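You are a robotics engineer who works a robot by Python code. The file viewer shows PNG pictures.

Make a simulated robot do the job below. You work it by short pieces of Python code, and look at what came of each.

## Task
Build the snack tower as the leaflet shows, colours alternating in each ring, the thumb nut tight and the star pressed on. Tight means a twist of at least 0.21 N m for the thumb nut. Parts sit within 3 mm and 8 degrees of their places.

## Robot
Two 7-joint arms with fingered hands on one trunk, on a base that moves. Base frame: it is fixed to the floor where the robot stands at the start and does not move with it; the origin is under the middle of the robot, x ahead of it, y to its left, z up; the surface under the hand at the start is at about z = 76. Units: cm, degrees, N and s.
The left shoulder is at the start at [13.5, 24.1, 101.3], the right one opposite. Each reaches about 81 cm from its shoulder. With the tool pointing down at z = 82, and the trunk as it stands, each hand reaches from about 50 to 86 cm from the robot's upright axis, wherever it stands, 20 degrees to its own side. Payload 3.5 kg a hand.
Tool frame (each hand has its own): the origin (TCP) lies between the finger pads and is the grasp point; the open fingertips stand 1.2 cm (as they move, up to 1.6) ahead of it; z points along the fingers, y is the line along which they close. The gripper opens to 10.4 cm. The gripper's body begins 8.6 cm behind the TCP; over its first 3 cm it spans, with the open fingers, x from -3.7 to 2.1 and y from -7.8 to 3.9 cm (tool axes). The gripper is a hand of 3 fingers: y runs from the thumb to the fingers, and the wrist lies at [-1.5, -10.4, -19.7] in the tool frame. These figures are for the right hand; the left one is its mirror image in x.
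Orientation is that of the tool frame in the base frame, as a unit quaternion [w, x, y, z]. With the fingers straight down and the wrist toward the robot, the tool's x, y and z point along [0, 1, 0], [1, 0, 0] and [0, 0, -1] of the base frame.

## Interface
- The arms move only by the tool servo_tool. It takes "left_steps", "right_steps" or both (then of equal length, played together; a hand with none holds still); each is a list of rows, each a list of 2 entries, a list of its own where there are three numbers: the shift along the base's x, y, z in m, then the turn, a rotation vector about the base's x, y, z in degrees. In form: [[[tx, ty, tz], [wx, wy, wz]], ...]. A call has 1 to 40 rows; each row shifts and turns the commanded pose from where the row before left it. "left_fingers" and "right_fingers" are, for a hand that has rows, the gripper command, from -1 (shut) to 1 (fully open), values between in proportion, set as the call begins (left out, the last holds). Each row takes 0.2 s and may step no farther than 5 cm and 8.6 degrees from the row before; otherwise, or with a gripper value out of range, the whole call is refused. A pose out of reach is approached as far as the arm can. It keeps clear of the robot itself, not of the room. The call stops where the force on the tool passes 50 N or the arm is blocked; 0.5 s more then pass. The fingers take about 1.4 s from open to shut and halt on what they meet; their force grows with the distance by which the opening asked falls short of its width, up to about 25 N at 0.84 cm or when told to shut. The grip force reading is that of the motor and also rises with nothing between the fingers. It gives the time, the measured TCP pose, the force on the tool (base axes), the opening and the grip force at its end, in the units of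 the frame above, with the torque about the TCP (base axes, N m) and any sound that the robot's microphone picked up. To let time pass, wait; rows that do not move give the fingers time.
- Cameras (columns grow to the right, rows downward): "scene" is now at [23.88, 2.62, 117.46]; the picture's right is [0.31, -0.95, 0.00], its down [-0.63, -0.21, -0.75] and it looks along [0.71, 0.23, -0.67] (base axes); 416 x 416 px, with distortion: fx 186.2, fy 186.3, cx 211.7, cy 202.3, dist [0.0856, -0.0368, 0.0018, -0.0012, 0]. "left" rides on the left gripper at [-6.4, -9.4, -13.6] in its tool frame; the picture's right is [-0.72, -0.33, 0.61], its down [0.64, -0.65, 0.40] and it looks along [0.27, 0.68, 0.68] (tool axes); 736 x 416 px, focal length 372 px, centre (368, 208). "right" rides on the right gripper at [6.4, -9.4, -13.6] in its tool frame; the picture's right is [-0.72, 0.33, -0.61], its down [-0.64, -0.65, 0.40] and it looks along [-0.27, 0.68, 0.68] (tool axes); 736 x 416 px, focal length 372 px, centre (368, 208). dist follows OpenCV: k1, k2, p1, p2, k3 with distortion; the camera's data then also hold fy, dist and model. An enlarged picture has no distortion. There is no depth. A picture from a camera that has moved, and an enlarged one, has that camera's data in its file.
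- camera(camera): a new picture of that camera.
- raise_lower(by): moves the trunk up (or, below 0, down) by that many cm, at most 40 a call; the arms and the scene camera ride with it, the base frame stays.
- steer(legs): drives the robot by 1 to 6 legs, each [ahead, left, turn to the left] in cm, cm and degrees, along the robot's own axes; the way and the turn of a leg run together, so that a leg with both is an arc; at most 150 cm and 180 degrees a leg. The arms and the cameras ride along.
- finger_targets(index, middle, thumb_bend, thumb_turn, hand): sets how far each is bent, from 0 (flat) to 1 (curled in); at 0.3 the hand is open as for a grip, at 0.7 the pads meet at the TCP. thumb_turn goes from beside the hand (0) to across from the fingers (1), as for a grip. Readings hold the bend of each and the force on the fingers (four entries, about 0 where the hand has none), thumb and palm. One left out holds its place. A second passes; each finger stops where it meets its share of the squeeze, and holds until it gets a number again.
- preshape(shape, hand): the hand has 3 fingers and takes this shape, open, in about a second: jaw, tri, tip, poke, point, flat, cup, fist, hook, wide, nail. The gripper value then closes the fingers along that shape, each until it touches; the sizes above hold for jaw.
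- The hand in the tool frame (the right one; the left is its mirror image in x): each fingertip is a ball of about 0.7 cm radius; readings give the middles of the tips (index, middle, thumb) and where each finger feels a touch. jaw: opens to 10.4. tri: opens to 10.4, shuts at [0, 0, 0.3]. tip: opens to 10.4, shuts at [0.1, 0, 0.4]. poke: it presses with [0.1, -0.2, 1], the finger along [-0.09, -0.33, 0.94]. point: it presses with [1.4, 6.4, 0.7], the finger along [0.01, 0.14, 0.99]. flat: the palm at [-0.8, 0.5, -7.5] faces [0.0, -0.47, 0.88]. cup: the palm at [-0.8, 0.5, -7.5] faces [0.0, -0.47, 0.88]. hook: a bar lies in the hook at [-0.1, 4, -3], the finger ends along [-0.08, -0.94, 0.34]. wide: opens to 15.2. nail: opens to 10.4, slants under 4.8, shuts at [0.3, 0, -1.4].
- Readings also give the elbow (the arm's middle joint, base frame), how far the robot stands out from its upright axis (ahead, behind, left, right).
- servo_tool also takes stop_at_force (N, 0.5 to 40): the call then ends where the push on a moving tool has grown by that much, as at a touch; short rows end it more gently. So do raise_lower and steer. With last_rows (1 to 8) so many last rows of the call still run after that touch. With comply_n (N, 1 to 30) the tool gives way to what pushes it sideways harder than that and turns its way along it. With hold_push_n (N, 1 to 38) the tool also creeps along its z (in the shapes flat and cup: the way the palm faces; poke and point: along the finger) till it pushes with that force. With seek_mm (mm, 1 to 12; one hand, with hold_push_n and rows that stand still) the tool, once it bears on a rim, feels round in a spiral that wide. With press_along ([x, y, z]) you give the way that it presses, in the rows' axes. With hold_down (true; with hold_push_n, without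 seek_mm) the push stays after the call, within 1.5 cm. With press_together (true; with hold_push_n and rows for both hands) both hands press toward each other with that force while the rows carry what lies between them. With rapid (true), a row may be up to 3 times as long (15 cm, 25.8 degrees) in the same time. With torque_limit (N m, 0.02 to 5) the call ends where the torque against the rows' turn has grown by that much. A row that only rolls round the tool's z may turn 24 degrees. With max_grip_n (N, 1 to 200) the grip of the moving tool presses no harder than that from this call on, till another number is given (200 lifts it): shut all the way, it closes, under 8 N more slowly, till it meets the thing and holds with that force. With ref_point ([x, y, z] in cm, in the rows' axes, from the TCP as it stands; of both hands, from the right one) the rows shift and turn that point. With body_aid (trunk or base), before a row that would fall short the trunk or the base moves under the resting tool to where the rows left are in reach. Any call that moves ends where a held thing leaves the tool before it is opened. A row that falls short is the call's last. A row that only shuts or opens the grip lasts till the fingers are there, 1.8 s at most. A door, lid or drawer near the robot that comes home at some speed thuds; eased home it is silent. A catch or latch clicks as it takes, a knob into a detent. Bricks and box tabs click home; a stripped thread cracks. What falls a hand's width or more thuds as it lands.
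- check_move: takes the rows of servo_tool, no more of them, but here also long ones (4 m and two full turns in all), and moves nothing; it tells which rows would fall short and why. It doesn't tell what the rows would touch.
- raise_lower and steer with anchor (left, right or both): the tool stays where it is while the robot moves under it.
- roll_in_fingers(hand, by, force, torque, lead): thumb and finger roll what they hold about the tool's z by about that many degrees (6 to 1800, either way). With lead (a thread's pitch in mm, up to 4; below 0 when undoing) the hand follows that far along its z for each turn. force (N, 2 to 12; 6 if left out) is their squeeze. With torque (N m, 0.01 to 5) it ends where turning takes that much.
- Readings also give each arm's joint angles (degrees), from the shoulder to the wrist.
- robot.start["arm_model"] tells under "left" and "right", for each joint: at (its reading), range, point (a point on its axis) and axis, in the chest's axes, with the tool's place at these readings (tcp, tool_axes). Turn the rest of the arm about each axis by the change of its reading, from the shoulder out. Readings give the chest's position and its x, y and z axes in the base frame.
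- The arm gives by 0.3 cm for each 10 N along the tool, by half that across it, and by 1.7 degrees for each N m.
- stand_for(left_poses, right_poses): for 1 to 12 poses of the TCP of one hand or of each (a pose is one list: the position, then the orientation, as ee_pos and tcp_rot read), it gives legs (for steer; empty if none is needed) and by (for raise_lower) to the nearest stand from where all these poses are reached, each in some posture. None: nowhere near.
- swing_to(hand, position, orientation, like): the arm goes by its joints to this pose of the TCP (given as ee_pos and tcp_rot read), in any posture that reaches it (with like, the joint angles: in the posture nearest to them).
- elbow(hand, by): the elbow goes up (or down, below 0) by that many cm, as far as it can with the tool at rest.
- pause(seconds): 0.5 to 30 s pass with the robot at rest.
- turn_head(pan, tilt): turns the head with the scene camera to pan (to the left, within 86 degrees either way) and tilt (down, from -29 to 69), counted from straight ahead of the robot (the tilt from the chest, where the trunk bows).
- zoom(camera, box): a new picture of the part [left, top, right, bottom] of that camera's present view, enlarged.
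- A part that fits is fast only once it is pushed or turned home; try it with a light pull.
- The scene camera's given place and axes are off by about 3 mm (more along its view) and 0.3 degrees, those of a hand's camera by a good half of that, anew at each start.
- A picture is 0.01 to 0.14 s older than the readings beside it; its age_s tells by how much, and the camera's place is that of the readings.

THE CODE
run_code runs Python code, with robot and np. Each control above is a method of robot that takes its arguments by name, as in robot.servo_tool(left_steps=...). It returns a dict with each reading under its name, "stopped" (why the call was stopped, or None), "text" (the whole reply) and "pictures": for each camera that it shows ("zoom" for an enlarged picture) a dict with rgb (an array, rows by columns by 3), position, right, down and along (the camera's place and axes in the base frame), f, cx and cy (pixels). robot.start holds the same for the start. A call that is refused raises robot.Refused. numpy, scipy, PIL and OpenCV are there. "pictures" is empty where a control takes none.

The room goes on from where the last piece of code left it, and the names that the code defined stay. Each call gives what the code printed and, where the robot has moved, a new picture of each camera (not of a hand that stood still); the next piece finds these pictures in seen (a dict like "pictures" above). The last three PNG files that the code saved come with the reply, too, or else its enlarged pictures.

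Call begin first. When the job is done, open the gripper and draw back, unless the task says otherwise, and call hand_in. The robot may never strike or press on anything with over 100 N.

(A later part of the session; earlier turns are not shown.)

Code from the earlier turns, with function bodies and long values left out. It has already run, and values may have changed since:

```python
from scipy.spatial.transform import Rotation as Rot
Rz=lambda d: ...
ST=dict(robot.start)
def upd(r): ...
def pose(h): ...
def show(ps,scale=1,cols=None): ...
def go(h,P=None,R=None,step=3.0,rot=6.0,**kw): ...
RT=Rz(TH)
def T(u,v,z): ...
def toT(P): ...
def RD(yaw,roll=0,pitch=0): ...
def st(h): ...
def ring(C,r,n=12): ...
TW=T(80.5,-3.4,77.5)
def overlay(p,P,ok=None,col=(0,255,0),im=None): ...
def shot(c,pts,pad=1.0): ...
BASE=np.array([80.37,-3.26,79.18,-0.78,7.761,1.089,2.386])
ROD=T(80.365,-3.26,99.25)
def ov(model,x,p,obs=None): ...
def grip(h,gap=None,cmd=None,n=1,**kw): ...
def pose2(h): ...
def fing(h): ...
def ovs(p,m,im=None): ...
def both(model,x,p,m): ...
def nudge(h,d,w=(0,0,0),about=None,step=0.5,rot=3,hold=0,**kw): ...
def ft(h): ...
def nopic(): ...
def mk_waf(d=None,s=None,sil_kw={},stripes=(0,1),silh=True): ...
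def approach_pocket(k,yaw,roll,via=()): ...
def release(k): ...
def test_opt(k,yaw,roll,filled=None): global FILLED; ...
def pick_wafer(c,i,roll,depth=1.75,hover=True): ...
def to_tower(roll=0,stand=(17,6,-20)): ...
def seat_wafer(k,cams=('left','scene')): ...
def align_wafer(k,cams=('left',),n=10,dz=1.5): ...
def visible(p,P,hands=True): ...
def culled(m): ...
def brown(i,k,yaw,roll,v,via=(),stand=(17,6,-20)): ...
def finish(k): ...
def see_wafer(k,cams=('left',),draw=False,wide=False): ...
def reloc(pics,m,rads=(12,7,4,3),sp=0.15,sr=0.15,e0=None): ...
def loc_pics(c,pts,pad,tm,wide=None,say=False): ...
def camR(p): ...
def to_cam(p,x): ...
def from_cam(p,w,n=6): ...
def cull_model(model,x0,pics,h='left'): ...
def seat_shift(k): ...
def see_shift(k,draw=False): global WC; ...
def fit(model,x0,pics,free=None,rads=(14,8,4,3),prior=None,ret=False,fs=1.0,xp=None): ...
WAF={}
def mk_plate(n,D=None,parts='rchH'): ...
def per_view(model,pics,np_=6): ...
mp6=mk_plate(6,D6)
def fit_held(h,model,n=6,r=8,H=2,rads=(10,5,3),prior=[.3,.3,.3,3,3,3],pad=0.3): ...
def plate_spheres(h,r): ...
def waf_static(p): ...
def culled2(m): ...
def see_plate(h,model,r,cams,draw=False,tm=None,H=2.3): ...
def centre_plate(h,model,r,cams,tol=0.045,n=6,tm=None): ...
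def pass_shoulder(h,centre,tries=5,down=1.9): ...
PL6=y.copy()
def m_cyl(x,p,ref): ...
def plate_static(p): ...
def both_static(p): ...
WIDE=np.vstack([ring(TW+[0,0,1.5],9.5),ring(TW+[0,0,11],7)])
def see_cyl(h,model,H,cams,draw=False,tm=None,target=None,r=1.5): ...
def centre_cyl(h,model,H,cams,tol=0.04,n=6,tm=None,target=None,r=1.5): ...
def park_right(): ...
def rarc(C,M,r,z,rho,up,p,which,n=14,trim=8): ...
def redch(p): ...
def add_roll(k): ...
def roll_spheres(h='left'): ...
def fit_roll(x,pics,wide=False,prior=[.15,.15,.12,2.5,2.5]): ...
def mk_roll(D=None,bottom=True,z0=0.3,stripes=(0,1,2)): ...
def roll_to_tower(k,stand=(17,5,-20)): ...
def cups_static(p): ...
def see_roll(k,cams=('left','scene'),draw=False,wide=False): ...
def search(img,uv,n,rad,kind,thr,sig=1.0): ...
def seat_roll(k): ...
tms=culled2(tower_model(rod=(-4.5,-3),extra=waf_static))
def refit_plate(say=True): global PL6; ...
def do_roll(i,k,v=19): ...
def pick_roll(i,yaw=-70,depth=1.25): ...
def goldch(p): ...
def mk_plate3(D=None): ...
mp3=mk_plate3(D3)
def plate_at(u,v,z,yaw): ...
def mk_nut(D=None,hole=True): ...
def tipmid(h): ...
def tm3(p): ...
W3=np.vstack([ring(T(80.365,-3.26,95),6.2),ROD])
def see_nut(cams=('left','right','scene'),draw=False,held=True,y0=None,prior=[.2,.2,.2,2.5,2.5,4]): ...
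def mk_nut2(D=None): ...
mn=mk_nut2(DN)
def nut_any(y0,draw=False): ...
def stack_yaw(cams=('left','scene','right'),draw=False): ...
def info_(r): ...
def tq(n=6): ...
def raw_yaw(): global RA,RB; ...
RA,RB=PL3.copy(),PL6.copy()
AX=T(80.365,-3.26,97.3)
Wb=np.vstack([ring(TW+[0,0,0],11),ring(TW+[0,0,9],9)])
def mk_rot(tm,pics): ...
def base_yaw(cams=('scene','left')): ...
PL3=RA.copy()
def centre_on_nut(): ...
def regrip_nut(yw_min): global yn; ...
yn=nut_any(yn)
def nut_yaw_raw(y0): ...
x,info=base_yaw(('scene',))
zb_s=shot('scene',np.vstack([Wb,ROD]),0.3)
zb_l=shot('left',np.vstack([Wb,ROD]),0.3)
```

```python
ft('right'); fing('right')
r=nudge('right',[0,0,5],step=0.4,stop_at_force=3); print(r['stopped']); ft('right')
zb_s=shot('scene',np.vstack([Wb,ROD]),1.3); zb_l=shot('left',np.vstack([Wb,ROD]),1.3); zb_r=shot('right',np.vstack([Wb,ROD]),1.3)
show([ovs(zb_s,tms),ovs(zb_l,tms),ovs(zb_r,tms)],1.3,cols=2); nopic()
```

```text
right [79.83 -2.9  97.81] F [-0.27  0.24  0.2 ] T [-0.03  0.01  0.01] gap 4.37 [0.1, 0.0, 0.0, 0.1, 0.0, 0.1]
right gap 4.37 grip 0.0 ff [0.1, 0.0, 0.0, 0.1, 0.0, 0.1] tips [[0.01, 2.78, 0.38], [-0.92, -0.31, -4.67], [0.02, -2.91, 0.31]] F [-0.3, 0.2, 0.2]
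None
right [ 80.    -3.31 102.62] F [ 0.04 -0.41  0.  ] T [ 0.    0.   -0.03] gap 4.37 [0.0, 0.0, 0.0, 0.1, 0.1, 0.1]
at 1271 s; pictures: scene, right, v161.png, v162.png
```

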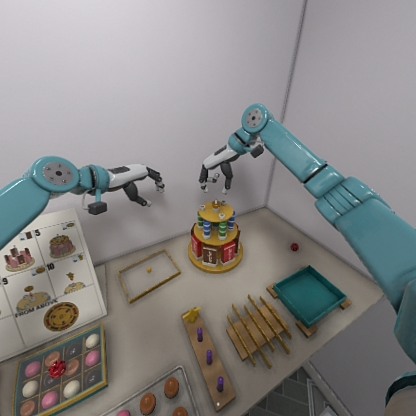

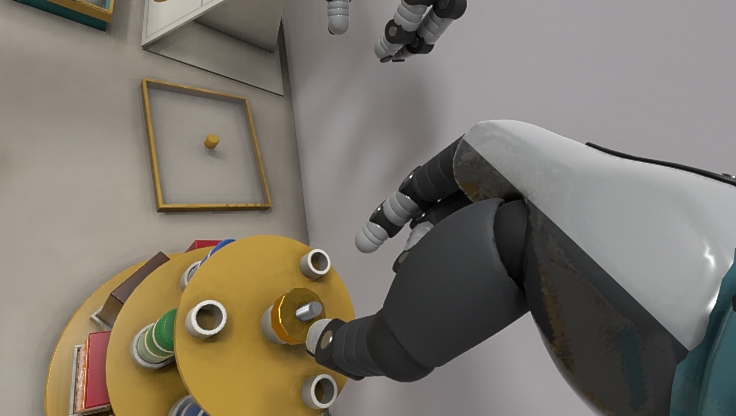

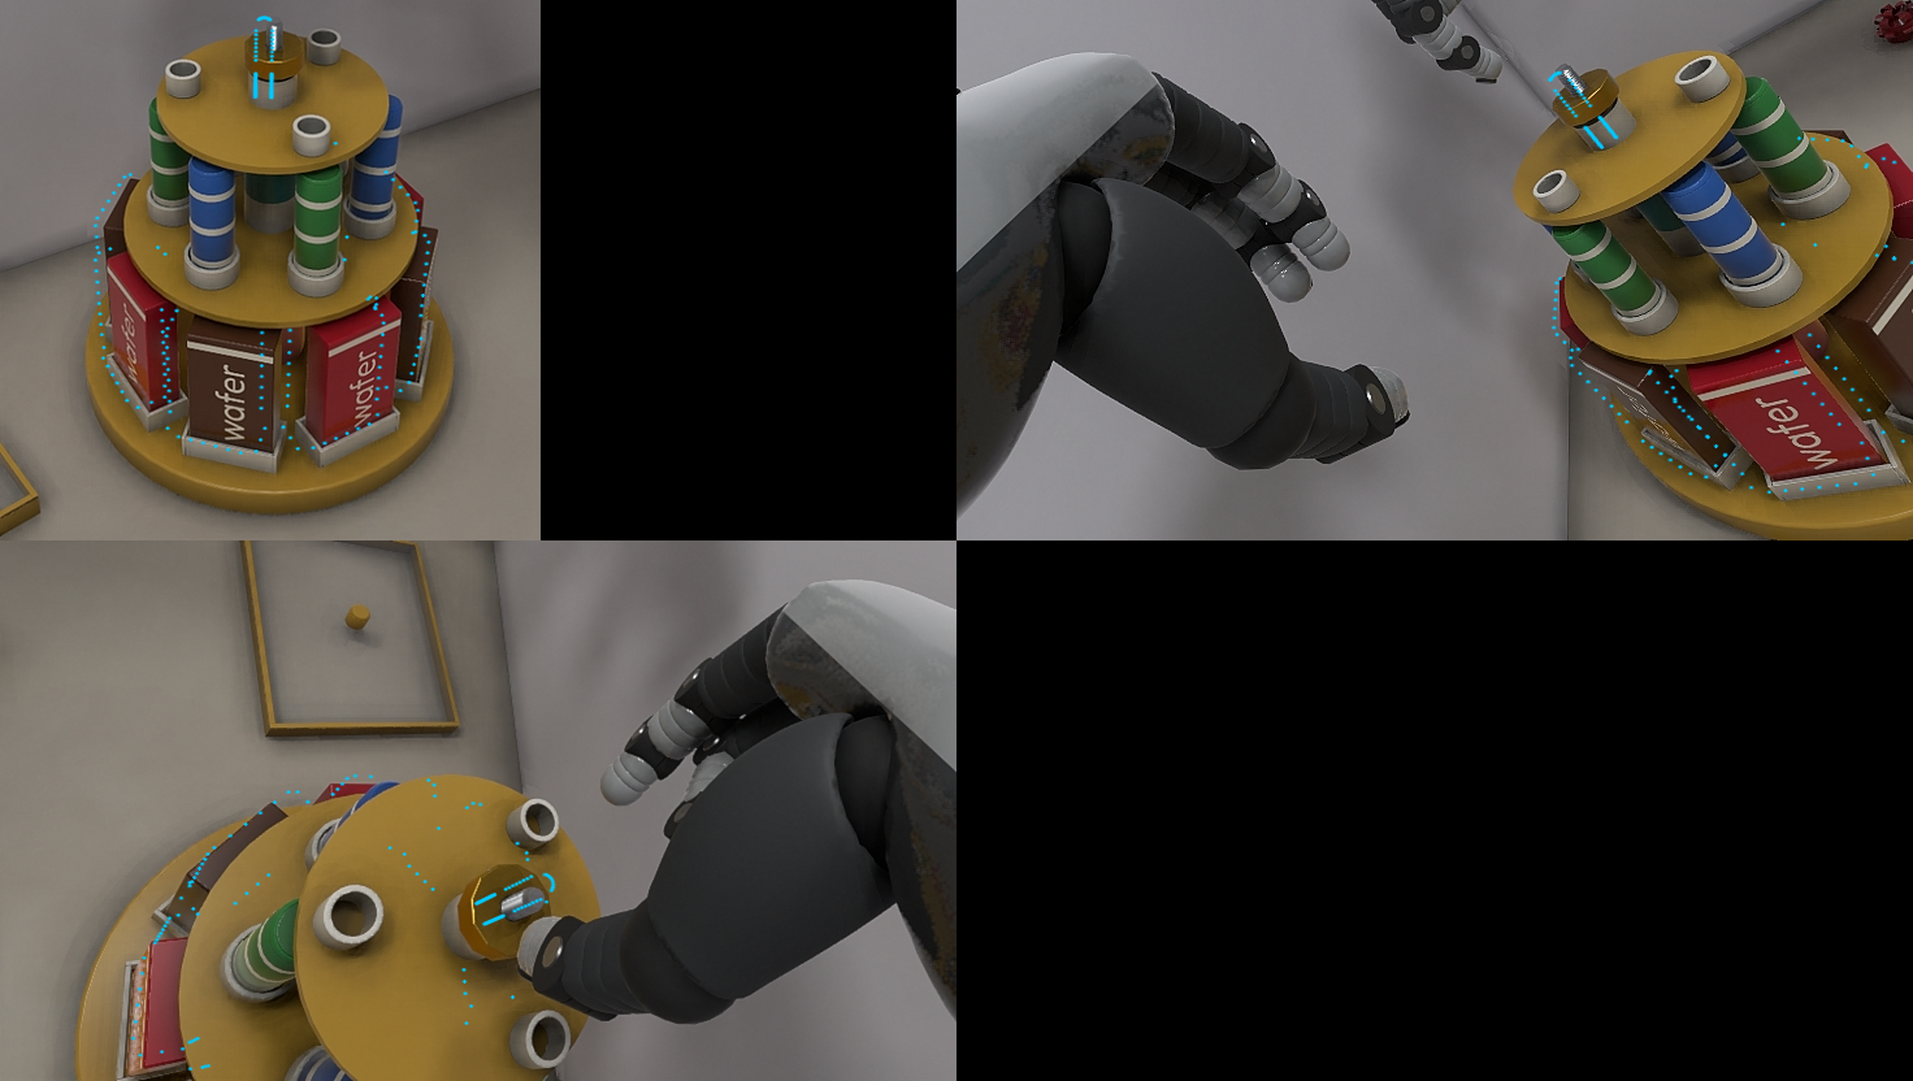

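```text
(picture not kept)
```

```python
pics=[zb_s,zb_l,zb_r]; mr=mk_rot(tms,pics); res=[]
for du in(-0.8,-0.4,0):
  for dv in(-0.8,-0.4):
    for a in(2,5):
        x,info=fit(mr,np.array([du,dv,a,0.1]),pics[:1],rads=(8,5,3,2),prior=[.5,.5,4,.03]); res.append((info['inl'],x,info))
res.sort(key=lambda t:-t[0])
for t in res[:4]: print(t)
x,info=fit(mr,res[0][1],pics,rads=(10,6,3,2),prior=[.5,.5,4,.2]); print(x,info)
show([ov(mr,x,p) for p in pics],1.3,cols=2); nopic()
```

```text
(148, array([-0.3 , -0.41,  3.48,  0.09]), {'n': 157, 'inl': 148, 'med': 0.3})
(148, array([-0.3 , -0.41,  3.48,  0.09]), {'n': 157, 'inl': 148, 'med': 0.3})
(148, array([-0.3 , -0.41,  3.48,  0.09]), {'n': 157, 'inl': 148, 'med': 0.29})
(148, array([-0.3 , -0.41,  3.48,  0.09]), {'n': 157, 'inl': 148, 'med': 0.29})
[-0.36 -0.41  3.24  0.11] {'n': 354, 'inl': 324, 'med': 0.49}
at 1271 s; pictures: v163.png, v164.png
```

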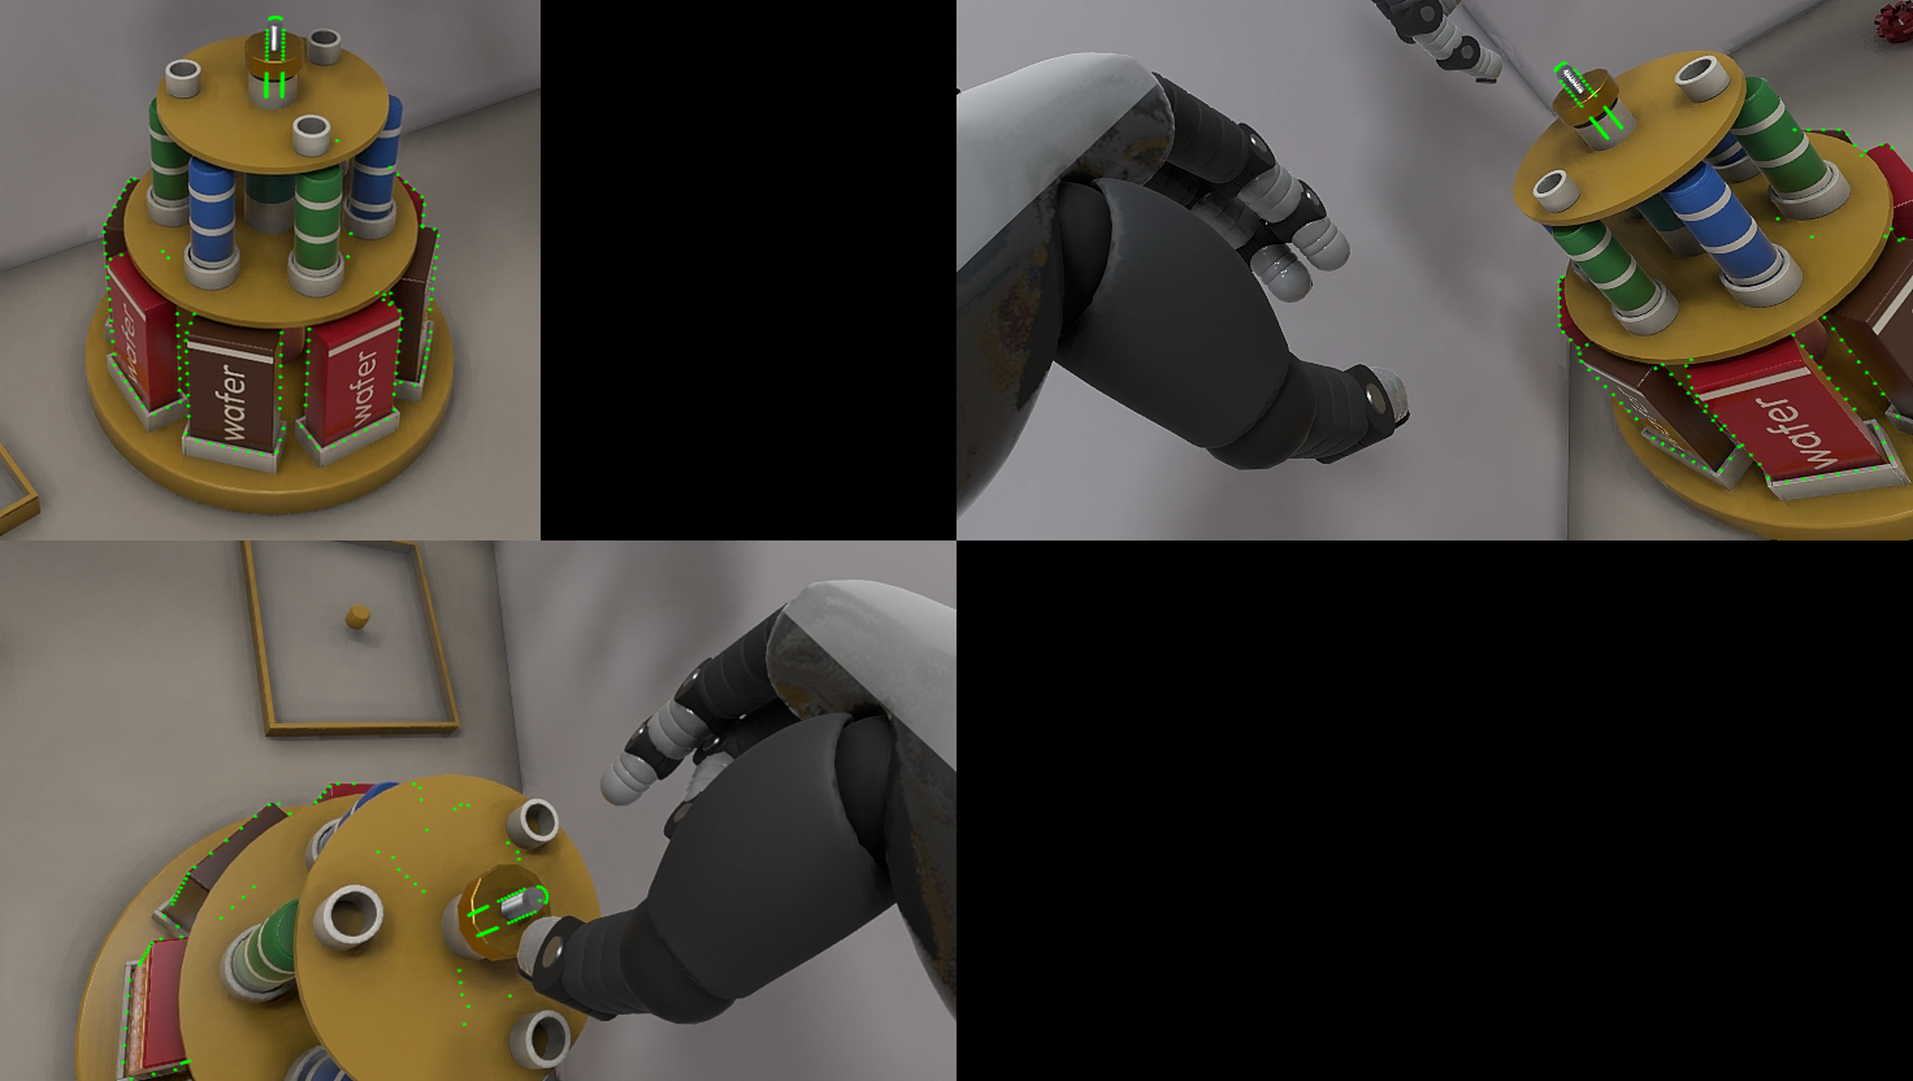

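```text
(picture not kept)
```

```python
def move_tower(du,dv,da):
    global ROD,TW,AX,W3,Wb,WIDE
    c=np.array([BASE[0],BASE[1],0.]); d=np.array([du,dv,0.]); Rm=Rz(da)
    def mv(x):
        x=np.array(x,float); x[:3]=Rm@(x[:3]-c)+c+d
        M=Rm@Rot.from_rotvec(np.radians([x[3],x[4],0])).as_rotvec(); x[3:5]=np.degrees(M[:2]); x[5]+=da; return x
    for k in WAF: WAF[k]=mv(WAF[k])
    PL3[:]=mv(PL3); PL6[:]=mv(PL6)
    BASE[0]+=du; BASE[1]+=dv; BASE[3]+=da
    dd=RT@d; ROD=ROD+dd; TW=TW+dd; AX=AX+dd; W3=W3+dd; Wb=Wb+dd; WIDE=WIDE+dd
print(WAF)
```

```text
{0: array([88.21, -3.53, 78.09, -0.3 , -0.49, -1.44]), 1: array([85.97,  2.21, 78.09,  0.13,  0.01, 43.4 ]), 2: array([80.51,  4.46, 78.08,  0.36,  0.37, 90.92]), 3: array([ 75.02,   2.27,  78.12,  -0.23,  -0.35, -45.92]), 4: array([72.64, -3.2 , 78.13,  0.18, -0.06, -0.83]), 5: array([74.82, -8.64, 78.12, -0.06, -0.01, 42.7 ]), 6: array([ 80.18, -10.97,  78.15,  -0.48,   0.17,  88.71]), 7: array([ 85.87,  -8.86,  78.1 ,   0.1 ,  -1.11, -46.03])}
at 1271 s; pictures: none, as the robot has not moved
```

```python
PL3=np.array([80.40,-3.25,94.54,0,0,50.7]); PL6=np.array([80.35,-3.21,86.81,-0.3,-0.2,-7.1])
move_tower(-0.34,-0.48,3.35)
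def ctr(z): return T(BASE[0],BASE[1],z)
def stack_yaw(cams=('left','scene','right'),draw=False,upd_=True):
    global PL3,PL6
    pics=[loc_pics(c,np.vstack([ring(ctr(94.5),6),ring(ctr(87),8),ROD]),0.3,tms,wide=Wb,say=draw) for c in cams]
    a,i1=fit(mp3,PL3,pics,rads=(10,6,4,3),prior=[.1,.1,.1,1,1,6]); b,i2=fit(mp6,PL6,pics,rads=(10,6,4,3),prior=[.1,.1,.1,1,1,6])
    print('top rel %.2f'%(a[5]-60-BASE[3]),a[:5],i1['inl'],i1['med'],'| mid rel %.2f'%(b[5]-BASE[3]),b[:5],i2['inl'],i2['med'])
    if draw: show([overlay(p,np.vstack([l[0] for l in mp6(b,p,b)]),im=both(mp3,a,p,tms)) for p in pics],1.2,cols=2)
    if upd_: PL3[5]=a[5]; PL6[5]=b[5]
    return a,b
a,b=stack_yaw(draw=True); a,b=stack_yaw()
def mk_rot(tm,pics):
    cache={id(p):tm(p) for p in pics}; A=ctr(0)
    def m(x,p,ref):
        Rm=Rz(x[2]); d=RT@np.array([x[0],x[1],x[3]])
        return [((P-A)@Rm.T+A+d,Tn@Rm.T,a,b,c) for P,Tn,a,b,c in cache[id(p)]]
    return m
print(base_yaw(('scene',)),base_yaw())
yn[:2]=BASE[:2]; yn=nut_any(yn); nopic()
```

```text
left [ 0.07  0.03 -0.01  0.   -0.05 -0.02] {'n': 167, 'inl': 134, 'med': 0.4}
  scene [ 0.03  0.03  0.01 -0.03  0.05  0.06] {'n': 273, 'inl': 244, 'med': 0.33}
  right [ 0.01  0.01  0.04 -0.1   0.03 -0.11] {'n': 165, 'inl': 134, 'med': 0.28}
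top rel -8.16 [80.08 -3.72 94.49 -0.03 -0.04] 383 0.3 | mid rel -6.16 [80.01 -3.67 86.78 -0.27 -0.21] 306 0.51
top rel -8.16 [80.08 -3.72 94.49 -0.02 -0.06] 384 0.3 | mid rel -6.16 [80.01 -3.67 86.78 -0.27 -0.21] 307 0.5
(array([0.07, 0.05, 0.07, 0.06]), {'n': 130, 'inl': 125, 'med': 0.32}) (array([ 0.01,  0.07, -0.01,  0.12]), {'n': 223, 'inl': 203, 'med': 0.44})
nut [-0.01 -0.   -2.44] [ 0.27 -0.17] 15.488545303175625 {'n': 197, 'inl': 163, 'med': 0.55} gap under collar -0.017
at 1271 s; pictures: v165.png, v166.png
```

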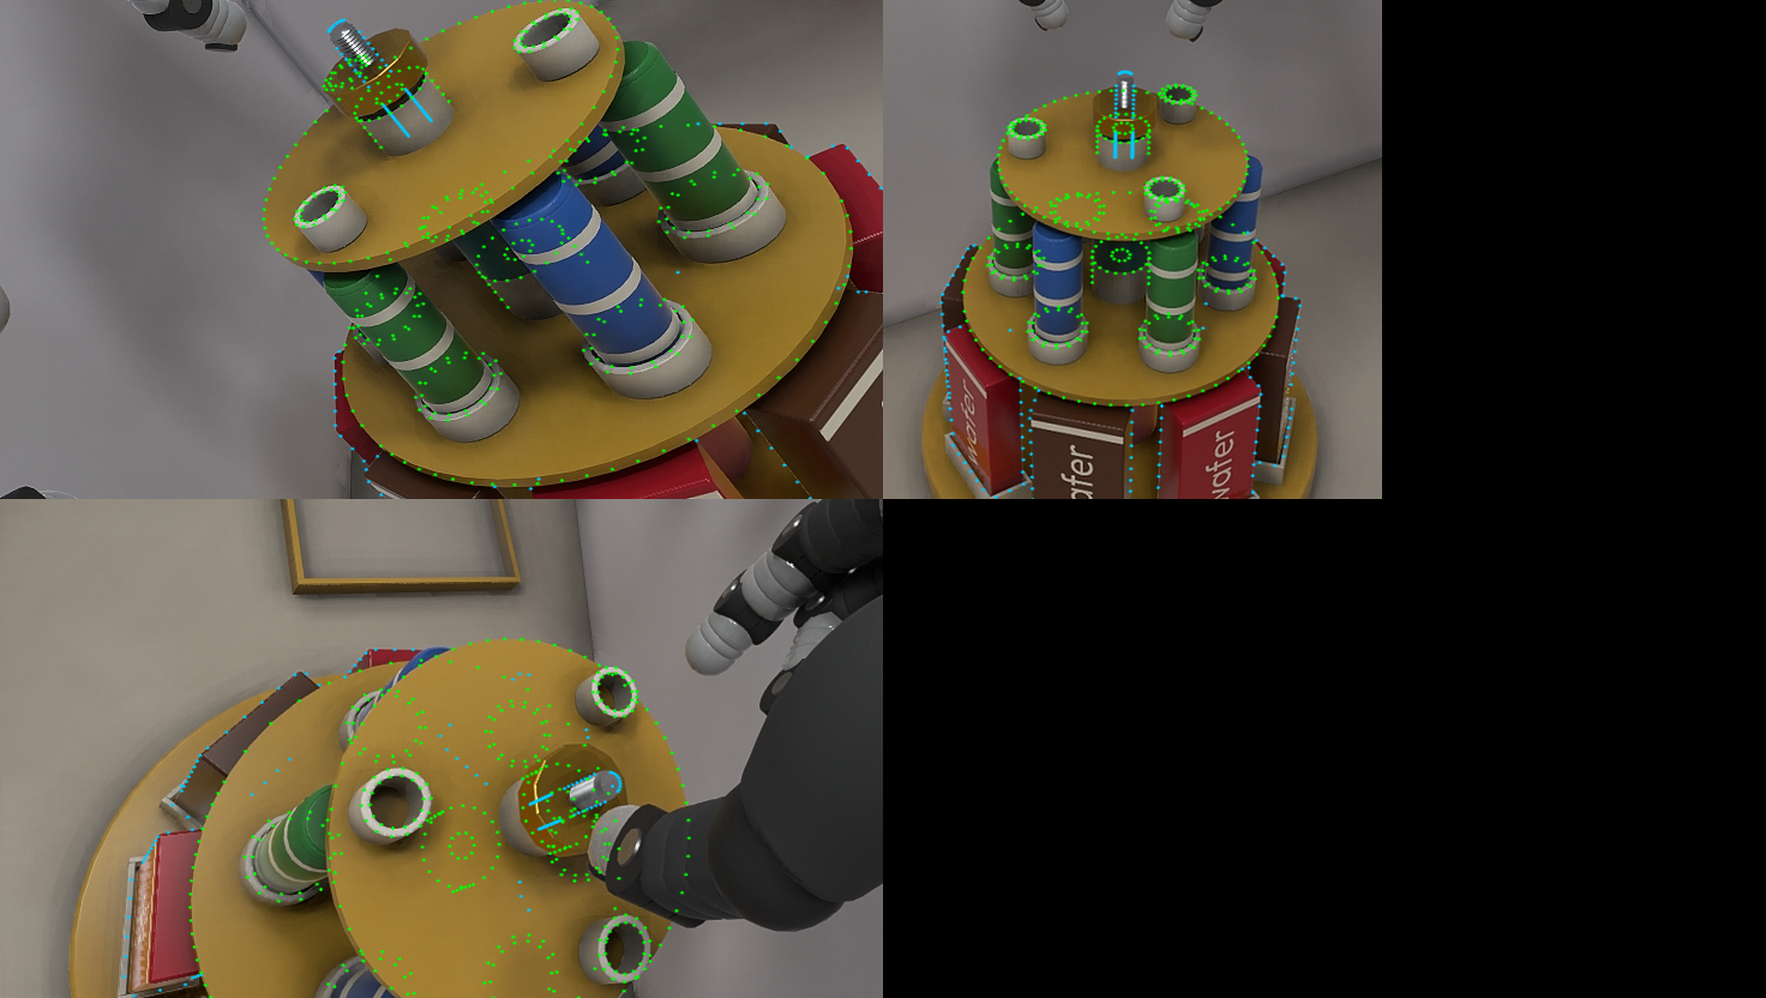

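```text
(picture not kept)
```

```python
PL3[:5]=[80.08,-3.72,94.49,0,0]; PL6[:5]=[80.01,-3.67,86.78,-0.27,-0.21]
upd(robot.preshape(shape='jaw',hand='right')); grip('right',gap=4.3,n=4); fing('right')
def jaw_on_nut(yw_min,zc=0.80,cx=-0.17,force=20):
    global yn
    yn=nut_any(yn); yw=(yn[5]%30)+15
    while yw<yw_min: yw+=30
    while yw>=yw_min+30: yw-=30
    Rr=RD(yw); Pt=T(yn[0],yn[1],yn[2])-Rr@np.array([cx,0.0,zc]); P,R=pose('right')
    if P[2]>Pt[2]+2:
        go('right',Pt+[0,0,P[2]-Pt[2]],Rr,step=1,rot=5)
    r=go('right',Pt,Rr,step=0.3,rot=4,stop_at_force=2.5); assert not r['stopped']
    for i in range(3):
        y=see_nut(held=False,y0=yn); P,R=pose2('right'); c=R.T@(T(*y[:3])-P)
        d=toT(R@np.array([c[0]-cx,c[1]-0.0,c[2]-zc]))
        if np.linalg.norm(d)<0.09: break
        nudge('right',d*0.75,hold=2)
    grip('right',cmd=-1,max_grip_n=force,n=7); fing('right'); st('right'); return yw
def null_force(lim=1.0,n=3,k=0.03):
    for i in range(n):
        m,s=tq(1); F=toT(m[:3])
        if np.hypot(F[0],F[1])<lim: break
        nudge('right',[k*F[0],k*F[1],0],hold=1)
    return m
yw=jaw_on_nut(-10); print(null_force()); fing('right')
C=T(*yn[:3]); pts=np.vstack([ring(C,2.7),ring(C+[0,0,2],2.7)])
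show([shot('left',pts,0.2)['rgb'],shot('right',pts,0.2)['rgb']],1.2); nopic()
```

```text
right gap 4.29 grip 0.1 ff [0.0, 0.1, 0.1, 0.1, 0.1, 0.0] tips [[0.67, 2.82, 0.43], [-1.05, 2.87, 0.37], [0.02, -2.96, 0.27]] F [0.0, 0.6, -0.8]
nut [ 0.02 -0.   -2.49] [ 0.18 -0.44] 14.999133505210304 {'n': 200, 'inl': 160, 'med': 0.54} gap under collar -0.015
nut off [ 0.   -0.01 -2.49] [ 0.39  0.27 15.47] {'n': 186, 'inl': 158, 'med': 0.46} in tool [-0.13  0.19  0.97]
nut off [ 0.   -0.01 -2.5 ] [ 0.41  0.33 15.17] {'n': 177, 'inl': 151, 'med': 0.47} in tool [-0.15 -0.03  0.91]
nut off [ 0.   -0.01 -2.49] [ 0.43  0.26 15.52] {'n': 180, 'inl': 153, 'med': 0.47} in tool [-0.29  0.03  0.76]
right gap 2.02 grip 19.7 ff [10.4, 6.3, 0.1, 0.1, 17.1, 0.0] tips [[0.68, 1.63, 0.4], [-1.24, 1.77, 0.4], [0.12, -1.82, 0.37]] F [-2.3, 2.7, 0.7]
right T [80.01 -3.44 97.49] rv [-0.1 -0.1 -0.1] F [-2.3, 2.7, 0.7] gap 2.02 grip 19.7 q [ 80  52 -51  97  56 -83  37] elb [ 48.  -19.6 107. ] wr [ 69.5  -4.9 117.3]
[-0.61  1.8   0.    0.01 -0.01 -0.09]
right gap 2.03 grip 20.0 ff [11.0, 8.6, 0.0, 0.0, 16.5, 0.0] tips [[0.68, 1.63, 0.4], [-1.05, 1.67, 0.42], [-0.05, -1.79, 0.33]] F [2.2, -0.4, 0.1]
at 1289 s; pictures: scene, right, v167.png, v168.png
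```

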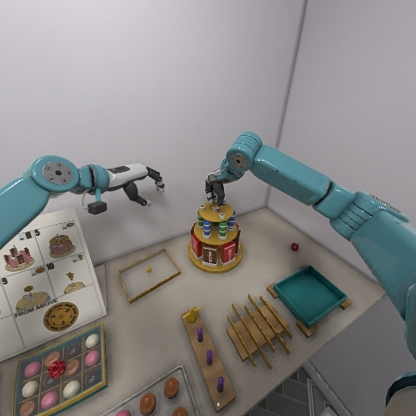

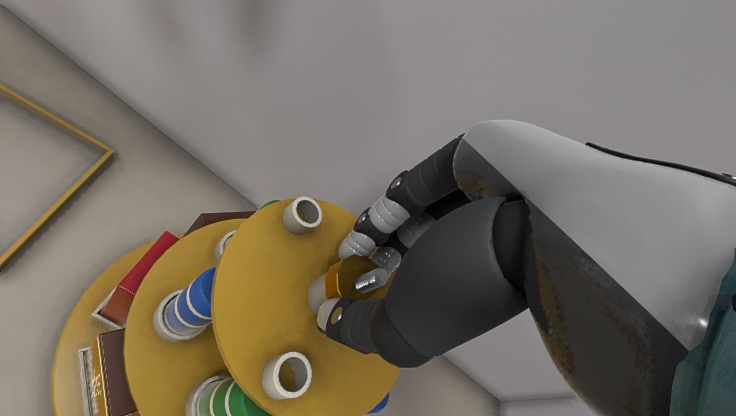

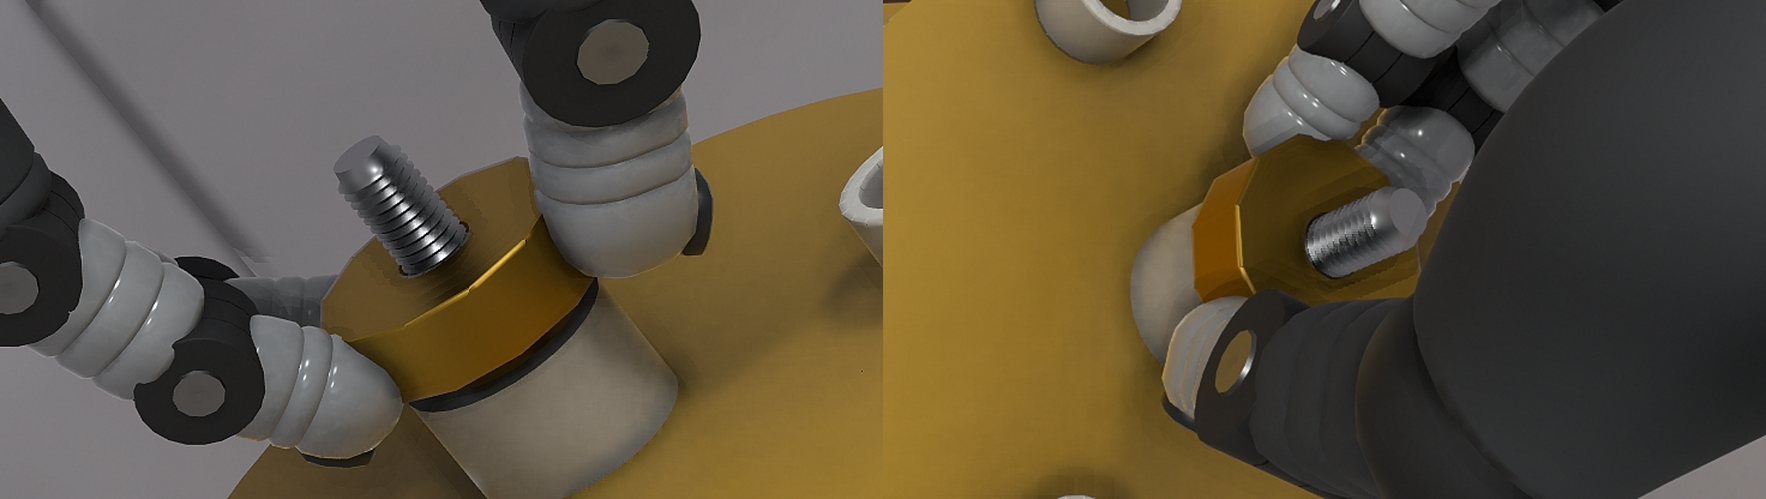

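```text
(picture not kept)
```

```python
def turn_steps(ang,n,rot=3.0,tmax=0.45,watch=True):
    for i in range(n):
        P,R=pose('right')
        r=nudge('right',[0,0,0],[0,0,ang],about=AX,rot=rot); t1=ST['right_ft_torque'][2]; F=toT(ST['right_force'])
        if r['stopped'] or np.hypot(F[0],F[1])>5.5:
            print('abort',r['stopped'],F); grip('right',gap=4.3,n=3); return False
        m=null_force(lim=1.8,n=1,k=0.025)
        tp=np.array(ST['right_fingertips'])
        print(i,'Tz',t1,m.round(2),'tips x',tp[:,0],'nut',np.round(nut_yaw_raw(yn),1) if watch else '')
        if max(abs(m[5]),abs(t1))>tmax: return False
    return True
print(nut_yaw_raw(yn))
ok=turn_steps(6,8)
grip('right',gap=4.3,n=3); print(nut_yaw_raw(yn)); a,b=stack_yaw(('left','scene')); print(base_yaw(('scene',))); nopic()
```

```text
(np.float64(13.378196020248891), 56, 0.4)
0 Tz -0.17 [ 2.45 -1.4   0.    0.01 -0.01 -0.18] tips x [ 0.6  -1.05  0.04] nut [17.6 54.   0.3]
1 Tz -0.2 [-1.56  0.42  0.17 -0.01  0.01 -0.17] tips x [ 0.6  -1.05  0.04] nut [24.5 57.   0.3]
2 Tz -0.25 [-1.09  0.19  0.21 -0.01  0.02 -0.17] tips x [ 0.53 -1.05 -0.03] nut [ 2.4 56.   0.5]
3 Tz -0.19 [-1.95  0.21 -0.39 -0.03  0.   -0.2 ] tips x [ 0.53 -1.05 -0.04] nut [ 7.8 52.   0.4]
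4 Tz -0.14 [-1.06  1.46 -0.38  0.03  0.01 -0.18] tips x [ 0.59 -1.05 -0.08] nut [12.3 52.   0.5]
5 Tz -0.15 [-1.25  0.04 -0.04  0.01  0.03 -0.17] tips x [ 0.59 -1.05 -0.09] nut [25.6 53.   0.5]
6 Tz -0.14 [-1.21 -0.08 -0.38  0.03  0.02 -0.18] tips x [ 0.59 -1.05 -0.09] nut [28.1 50.   0.4]
7 Tz -0.14 [ 2.23 -0.49  0.23 -0.01  0.01 -0.14] tips x [ 0.59 -1.05  0.06] nut [ 2.6 45.   0.8]
(np.float64(4.23352959859689), 67, 0.54)
top rel -4.38 [80.08 -3.71 94.51 -0.14 -0.01] 257 0.31 | mid rel -3.24 [80.   -3.66 86.8  -0.39 -0.34] 235 0.56
(array([0.11, 0.04, 0.09, 0.04]), {'n': 129, 'inl': 125, 'med': 0.32})
at 1304 s; pictures: scene, right, v169.png
```

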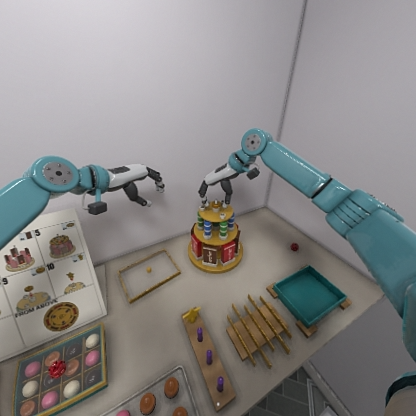

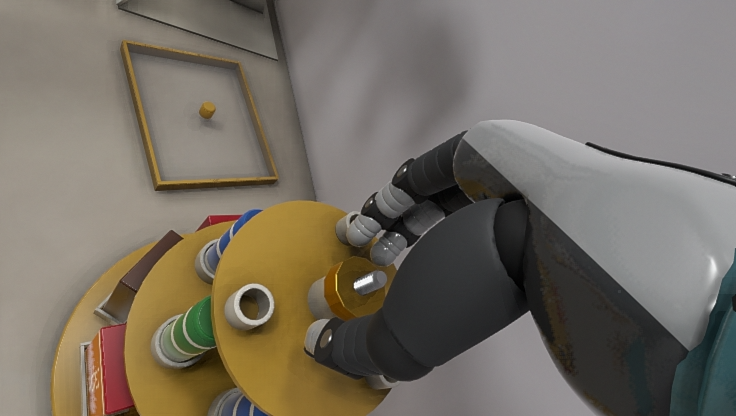

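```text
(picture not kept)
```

```python
yw=jaw_on_nut(-15); print(null_force(k=0.025))
ok=turn_steps(6,9,rot=1.0,watch=False); assert ok
a,b=stack_yaw(('left','scene'))
r=nudge('right',[0,0,0],[0,0,-54],about=AX,rot=6.0,torque_limit=0.45); print(r['stopped'],ST['right_ft_torque'],ST['right_force']); st('right')
grip('right',gap=4.3,n=3); print(nut_yaw_raw(yn)); a,b=stack_yaw(('left','scene')); print(base_yaw(('scene',))); nopic()
```

```text
nut [-0.02  0.06 -2.45] [0.17 0.68] 1.9418364092081812 {'n': 185, 'inl': 145, 'med': 0.48} gap under collar 0.016
nut off [ 0.01 -0.01 -2.49] [0.37 0.42 1.57] {'n': 174, 'inl': 157, 'med': 0.44} in tool [-0.02  0.07  0.73]
nut off [ 0.01 -0.01 -2.49] [0.41 0.25 1.76] {'n': 173, 'inl': 147, 'med': 0.5} in tool [-0.27 -0.03  0.82]
nut off [ 0.01 -0.01 -2.49] [0.39 0.28 1.5 ] {'n': 174, 'inl': 154, 'med': 0.44} in tool [-0.14  0.02  0.74]
right gap 2.21 grip 13.7 ff [7.0, 6.2, 0.0, 0.0, 12.8, 0.0] tips [[0.62, 1.8, 0.28], [-1.1, 1.71, 0.47], [0.05, -1.91, 0.3]] F [-1.2, 2.2, 1.1]
right T [79.96 -3.6  97.47] rv [  0.    0.3 -12.8] F [-1.2, 2.2, 1.1] gap 2.21 grip 13.7 q [ 81  50 -53  98  49 -90  51] elb [ 49.  -18.8 107.2] wr [ 69.7  -2.9 117.3]
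[-0.89  0.34  0.27  0.03  0.04  0.04]
0 Tz -0.04 [-2.07  0.26 -0.25  0.03 -0.01 -0.05] tips x [ 0.73 -1.1   0.21] nut 
1 Tz -0.16 [-0.95  0.27 -0.31  0.03 -0.04 -0.17] tips x [ 0.73 -1.1   0.21] nut 
2 Tz -0.15 [-2.46  0.75 -0.6  -0.02 -0.04 -0.13] tips x [ 0.73 -1.1   0.09] nut 
3 Tz -0.12 [-1.76  2.93 -0.59  0.01 -0.04 -0.13] tips x [ 0.73 -1.16  0.02] nut 
4 Tz -0.11 [-0.27  3.22 -2.12  0.03 -0.07 -0.11] tips x [ 0.56 -1.16  0.02] nut 
5 Tz -0.13 [-0.96  0.3   0.11  0.04  0.03 -0.13] tips x [ 0.56 -1.16  0.02] nut 
6 Tz -0.12 [-1.32  0.59 -0.85  0.   -0.01 -0.09] tips x [ 0.56 -1.16  0.02] nut 
7 Tz -0.11 [-0.84 -0.34 -0.66  0.    0.   -0.1 ] tips x [ 0.56 -1.16  0.02] nut 
8 Tz -0.06 [-0.81  0.58 -0.25  0.01  0.01 -0.1 ] tips x [ 0.56 -1.16  0.02] nut 
top rel -1.05 [80.07 -3.72 94.52 -0.06  0.01] 235 0.3 | mid rel -1.15 [79.99 -3.67 86.81 -0.32 -0.23] 232 0.6
None [0.02, -0.01, 0.18] [1.0, 3.9, -0.2]
right T [80.07 -3.35 97.75] rv [ -0.2   0.2 -12.8] F [1.0, 3.9, -0.2] gap 2.06 grip 19.9 q [ 82  50 -55  98  50 -90  51] elb [ 49.  -18.7 107.4] wr [ 69.5  -2.4 117.2]
(np.float64(3.9886078167667933), 70, 0.44)
top rel -2.34 [80.07 -3.69 94.51  0.04  0.05] 231 0.28 | mid rel -1.42 [79.99 -3.66 86.81 -0.45 -0.26] 230 0.53
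(array([0.06, 0.04, 0.08, 0.08]), {'n': 128, 'inl': 123, 'med': 0.31})
at 1338 s; pictures: scene, right, v170.png
```

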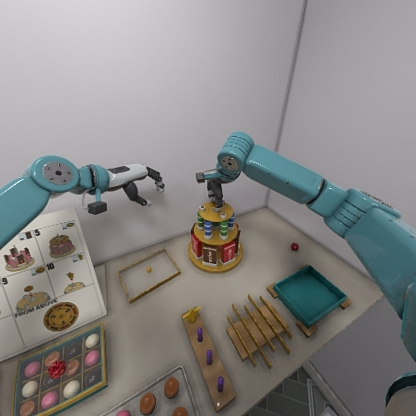

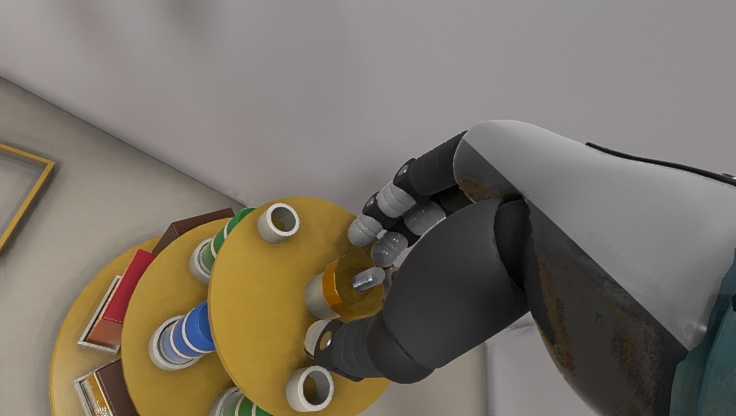

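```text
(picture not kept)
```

```python
def cycle(n=9):
    yw=jaw_on_nut(-15); null_force(k=0.025)
    ok=turn_steps(6,n,rot=1.0,watch=False); assert ok
    null_force(k=0.025); a,b=stack_yaw(('left','scene'))
    r=nudge('right',[0,0,0],[0,0,-6*n],about=AX,rot=6.0,torque_limit=0.45); print(r['stopped'],ST['right_ft_torque'],ST['right_force'])
    grip('right',gap=4.3,n=3); print(nut_yaw_raw(yn)); a,b=stack_yaw(('left','scene')); print(base_yaw(('scene',)))
cycle(); nopic()
```

```text
nut [ 0.02 -0.02 -2.49] [0.51 0.15] 5.142951067229334 {'n': 170, 'inl': 150, 'med': 0.49} gap under collar -0.020
nut off [ 0.02 -0.02 -2.49] [0.36 0.26 4.43] {'n': 174, 'inl': 158, 'med': 0.43} in tool [-0.23  0.19  0.81]
nut off [ 0.02 -0.02 -2.49] [0.36 0.33 4.35] {'n': 171, 'inl': 156, 'med': 0.49} in tool [-0.18  0.04  0.72]
right gap 2.14 grip 20.5 ff [11.0, 8.4, 0.0, 0.0, 18.2, 0.1] tips [[0.59, 1.59, 0.34], [-1.0, 1.66, 0.39], [-0.02, -1.77, 0.15]] F [0.4, 2.0, -0.2]
right T [79.97 -3.47 97.54] rv [  0.2  -0.3 -10.1] F [0.4, 2.0, -0.2] gap 2.14 grip 20.5 q [ 82  51 -54  98  51 -88  49] elb [ 48.7 -19.2 107.3] wr [ 69.5  -3.3 117.2]
0 Tz -0.02 [-0.5  -1.03  0.5  -0.03 -0.01 -0.01] tips x [ 0.53 -1.    0.2 ] nut 
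1 Tz -0.11 [-0.85 -0.41  0.33 -0.01  0.01 -0.11] tips x [ 0.56 -1.18  0.21] nut 
2 Tz -0.14 [-0.67  0.81  0.05 -0.02  0.01 -0.17] tips x [ 0.67 -1.18  0.1 ] nut 
3 Tz -0.14 [-2.84  2.36  0.   -0.01  0.01 -0.11] tips x [ 0.67 -1.09 -0.03] nut 
4 Tz -0.11 [-0.06  1.51  0.44 -0.03  0.   -0.15] tips x [ 0.49 -1.09  0.01] nut 
5 Tz -0.09 [-0.32  1.11  0.06  0.01  0.03 -0.15] tips x [ 0.49 -1.09  0.01] nut 
6 Tz -0.07 [-0.2   0.78  0.61  0.04 -0.02 -0.11] tips x [ 0.64 -1.09  0.01] nut 
7 Tz -0.11 [-2.52  1.97 -0.1   0.03 -0.02 -0.11] tips x [ 0.64 -1.09  0.01] nut 
8 Tz -0.08 [-0.37  0.28 -0.32  0.04 -0.01 -0.09] tips x [ 0.64 -1.09  0.01] nut 
top rel 0.67 [80.07 -3.73 94.51 -0.19  0.05] 239 0.34 | mid rel 0.58 [79.99 -3.67 86.8  -0.21 -0.14] 231 0.55
None [0.05, -0.04, 0.24] [1.5, 2.9, 0.5]
(np.float64(6.011876552868314), 69, 0.46)
top rel -0.50 [80.06 -3.69 94.52 -0.02  0.04] 227 0.27 | mid rel 0.28 [79.98 -3.65 86.8  -0.26 -0.15] 237 0.55
(array([0.05, 0.02, 0.08, 0.08]), {'n': 128, 'inl': 124, 'med': 0.34})
at 1368 s; pictures: scene, v171.png
```

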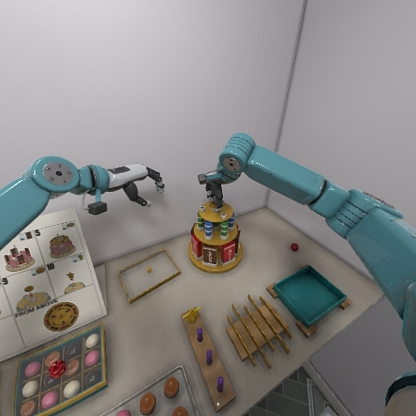

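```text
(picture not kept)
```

```python
cycle()
yw=jaw_on_nut(35); print(null_force(k=0.025))
r=nudge('right',[0,0,0],[0,0,-60],about=AX,rot=6.0,torque_limit=0.36); print(r['stopped'],ST['right_ft_torque'],ST['right_force'])
m,s=tq(2); print('static',m); st('right')
grip('right',gap=4.3,n=3); print(nut_yaw_raw(yn)); a,b=stack_yaw(('left','scene')); print(base_yaw(('scene',))); nopic()
```

```text
nut [ 0.02 -0.02 -2.49] [0.4  0.12] 7.364940024362766 {'n': 159, 'inl': 134, 'med': 0.46} gap under collar -0.024
nut off [ 0.02 -0.02 -2.49] [0.33 0.36 6.7 ] {'n': 179, 'inl': 157, 'med': 0.47} in tool [-0.19 -0.05  0.9 ]
nut off [ 0.02 -0.01 -2.49] [0.28 0.39 6.62] {'n': 180, 'inl': 160, 'med': 0.49} in tool [-0.12  0.02  0.66]
nut off [ 0.02 -0.02 -2.49] [0.28 0.34 6.56] {'n': 178, 'inl': 157, 'med': 0.52} in tool [-0.03 -0.09  0.84]
right gap 2.12 grip 20.0 ff [10.5, 6.7, 0.1, 0.0, 17.4, 0.0] tips [[0.63, 1.62, 0.43], [-1.1, 1.87, 0.4], [-0.02, -1.63, 0.21]] F [-0.7, 2.5, -0.7]
right T [79.82 -3.44 97.5 ] rv [ 0.   0.3 -7.7] F [-0.7, 2.5, -0.7] gap 2.12 grip 20.0 q [ 82  51 -54  98  52 -87  46] elb [ 48.5 -19.2 107.6] wr [ 69.4  -3.4 117.4]
0 Tz -0.06 [-0.61  0.2   0.33 -0.01  0.01 -0.09] tips x [ 0.72 -1.1   0.09] nut 
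1 Tz -0.14 [-0.05  0.68  0.49  0.01  0.03 -0.11] tips x [ 0.45 -1.1   0.2 ] nut 
2 Tz -0.13 [ 0.17  3.56  0.08  0.    0.01 -0.14] tips x [ 0.6  -1.06 -0.08] nut 
3 Tz -0.12 [-3.17  2.5  -0.05  0.03 -0.02 -0.11] tips x [ 0.6  -1.06 -0.14] nut 
4 Tz -0.12 [-0.94 -0.1  -0.06  0.02 -0.02 -0.1 ] tips x [ 0.6  -1.06 -0.04] nut 
5 Tz -0.09 [-0.29 -0.21 -0.44  0.02 -0.03 -0.13] tips x [ 0.6  -1.06 -0.04] nut 
6 Tz -0.09 [-0.66 -0.42 -0.2   0.03 -0.04 -0.09] tips x [ 0.6  -1.06 -0.04] nut 
7 Tz -0.1 [-3.13  0.21 -0.12  0.01 -0.02 -0.08] tips x [ 0.6  -1.13 -0.02] nut 
8 Tz -0.07 [-0.82 -0.07  0.03  0.01 -0.06 -0.04] tips x [ 0.6  -1.11 -0.02] nut 
top rel 2.43 [80.06 -3.73 94.51 -0.15  0.05] 243 0.32 | mid rel 2.27 [79.99 -3.67 86.8  -0.25 -0.23] 236 0.54
None [0.01, 0.0, 0.13] [-1.7, 1.9, 0.5]
(np.float64(9.47918581185529), 66, 0.37)
top rel 1.46 [80.05 -3.71 94.51 -0.08 -0.  ] 225 0.3 | mid rel 2.01 [79.98 -3.67 86.8  -0.34 -0.31] 232 0.54
(array([0.07, 0.02, 0.11, 0.09]), {'n': 128, 'inl': 124, 'med': 0.29})
nut [ 0.03 -0.02 -2.49] [ 0.43 -0.02] 11.487357195107087 {'n': 154, 'inl': 133, 'med': 0.52} gap under collar -0.019
nut off [ 0.01  0.   -2.47] [ 0.15  0.92 11.29] {'n': 184, 'inl': 157, 'med': 0.48} in tool [-0.14  0.02  0.69]
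nut off [ 0.01  0.   -2.47] [ 0.1   0.85 11.08] {'n': 182, 'inl': 157, 'med': 0.45} in tool [-0.13  0.04  0.7 ]
nut off [ 0.02  0.   -2.47] [ 0.08  0.99 10.96] {'n': 185, 'inl': 153, 'med': 0.52} in tool [-0.15  0.01  0.95]
right gap 1.84 grip 20.2 ff [13.3, 6.1, 0.0, 0.0, 19.9, 0.0] tips [[0.64, 1.61, 0.38], [-1.07, 1.56, 0.44], [0.11, -1.87, 0.31]] F [-1.9, 0.1, 0.1]
right T [79.91 -3.61 97.72] rv [ 0.2 -0.  56.4] F [-1.9, 0.1, 0.1] gap 1.84 grip 20.2 q [ 83  48 -48  72  91 -83 -36] elb [ 49.6 -18.3 107.9] wr [ 75.4 -13.3 117.4]
[ 1.26 -0.17  0.01  0.04 -0.01 -0.08]
None [0.0, 0.02, 0.22] [-2.7, 4.6, -0.3]
static [-2.67  3.62  0.22  0.01  0.04  0.22]
right T [80.16 -3.23 97.67] rv [ 0.3 -0.  -2.9] F [-1.3, 3.8, 0.1] gap 1.78 grip 20.3 q [ 81  52 -54  97  55 -84  41] elb [ 48.1 -19.4 107.6] wr [ 69.5  -4.3 117.4]
(np.float64(1.778761939161001), 67, 0.38)
top rel 0.24 [80.04 -3.68 94.51  0.01  0.03] 235 0.26 | mid rel 1.41 [79.97 -3.65 86.81 -0.28 -0.2 ] 237 0.49
(array([0.08, 0.01, 0.1 , 0.09]), {'n': 129, 'inl': 125, 'med': 0.33})
at 1417 s; pictures: scene, right, v172.png
```

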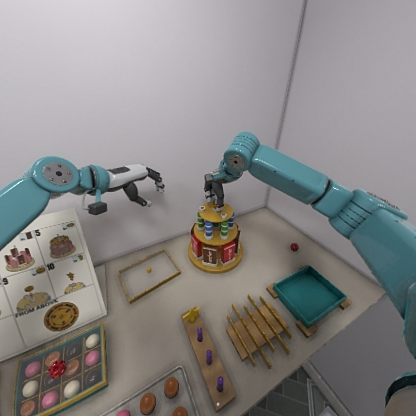

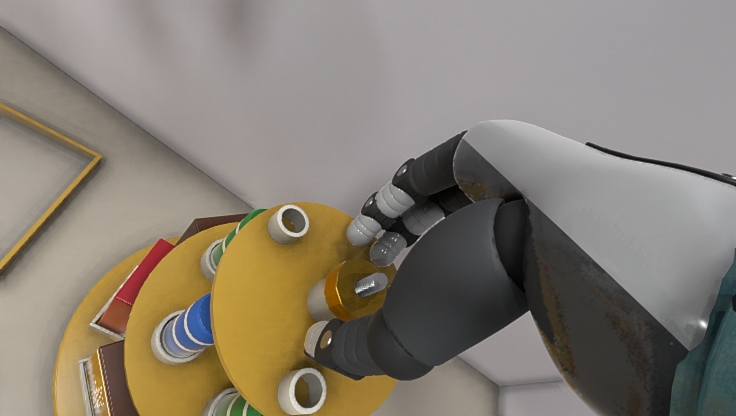

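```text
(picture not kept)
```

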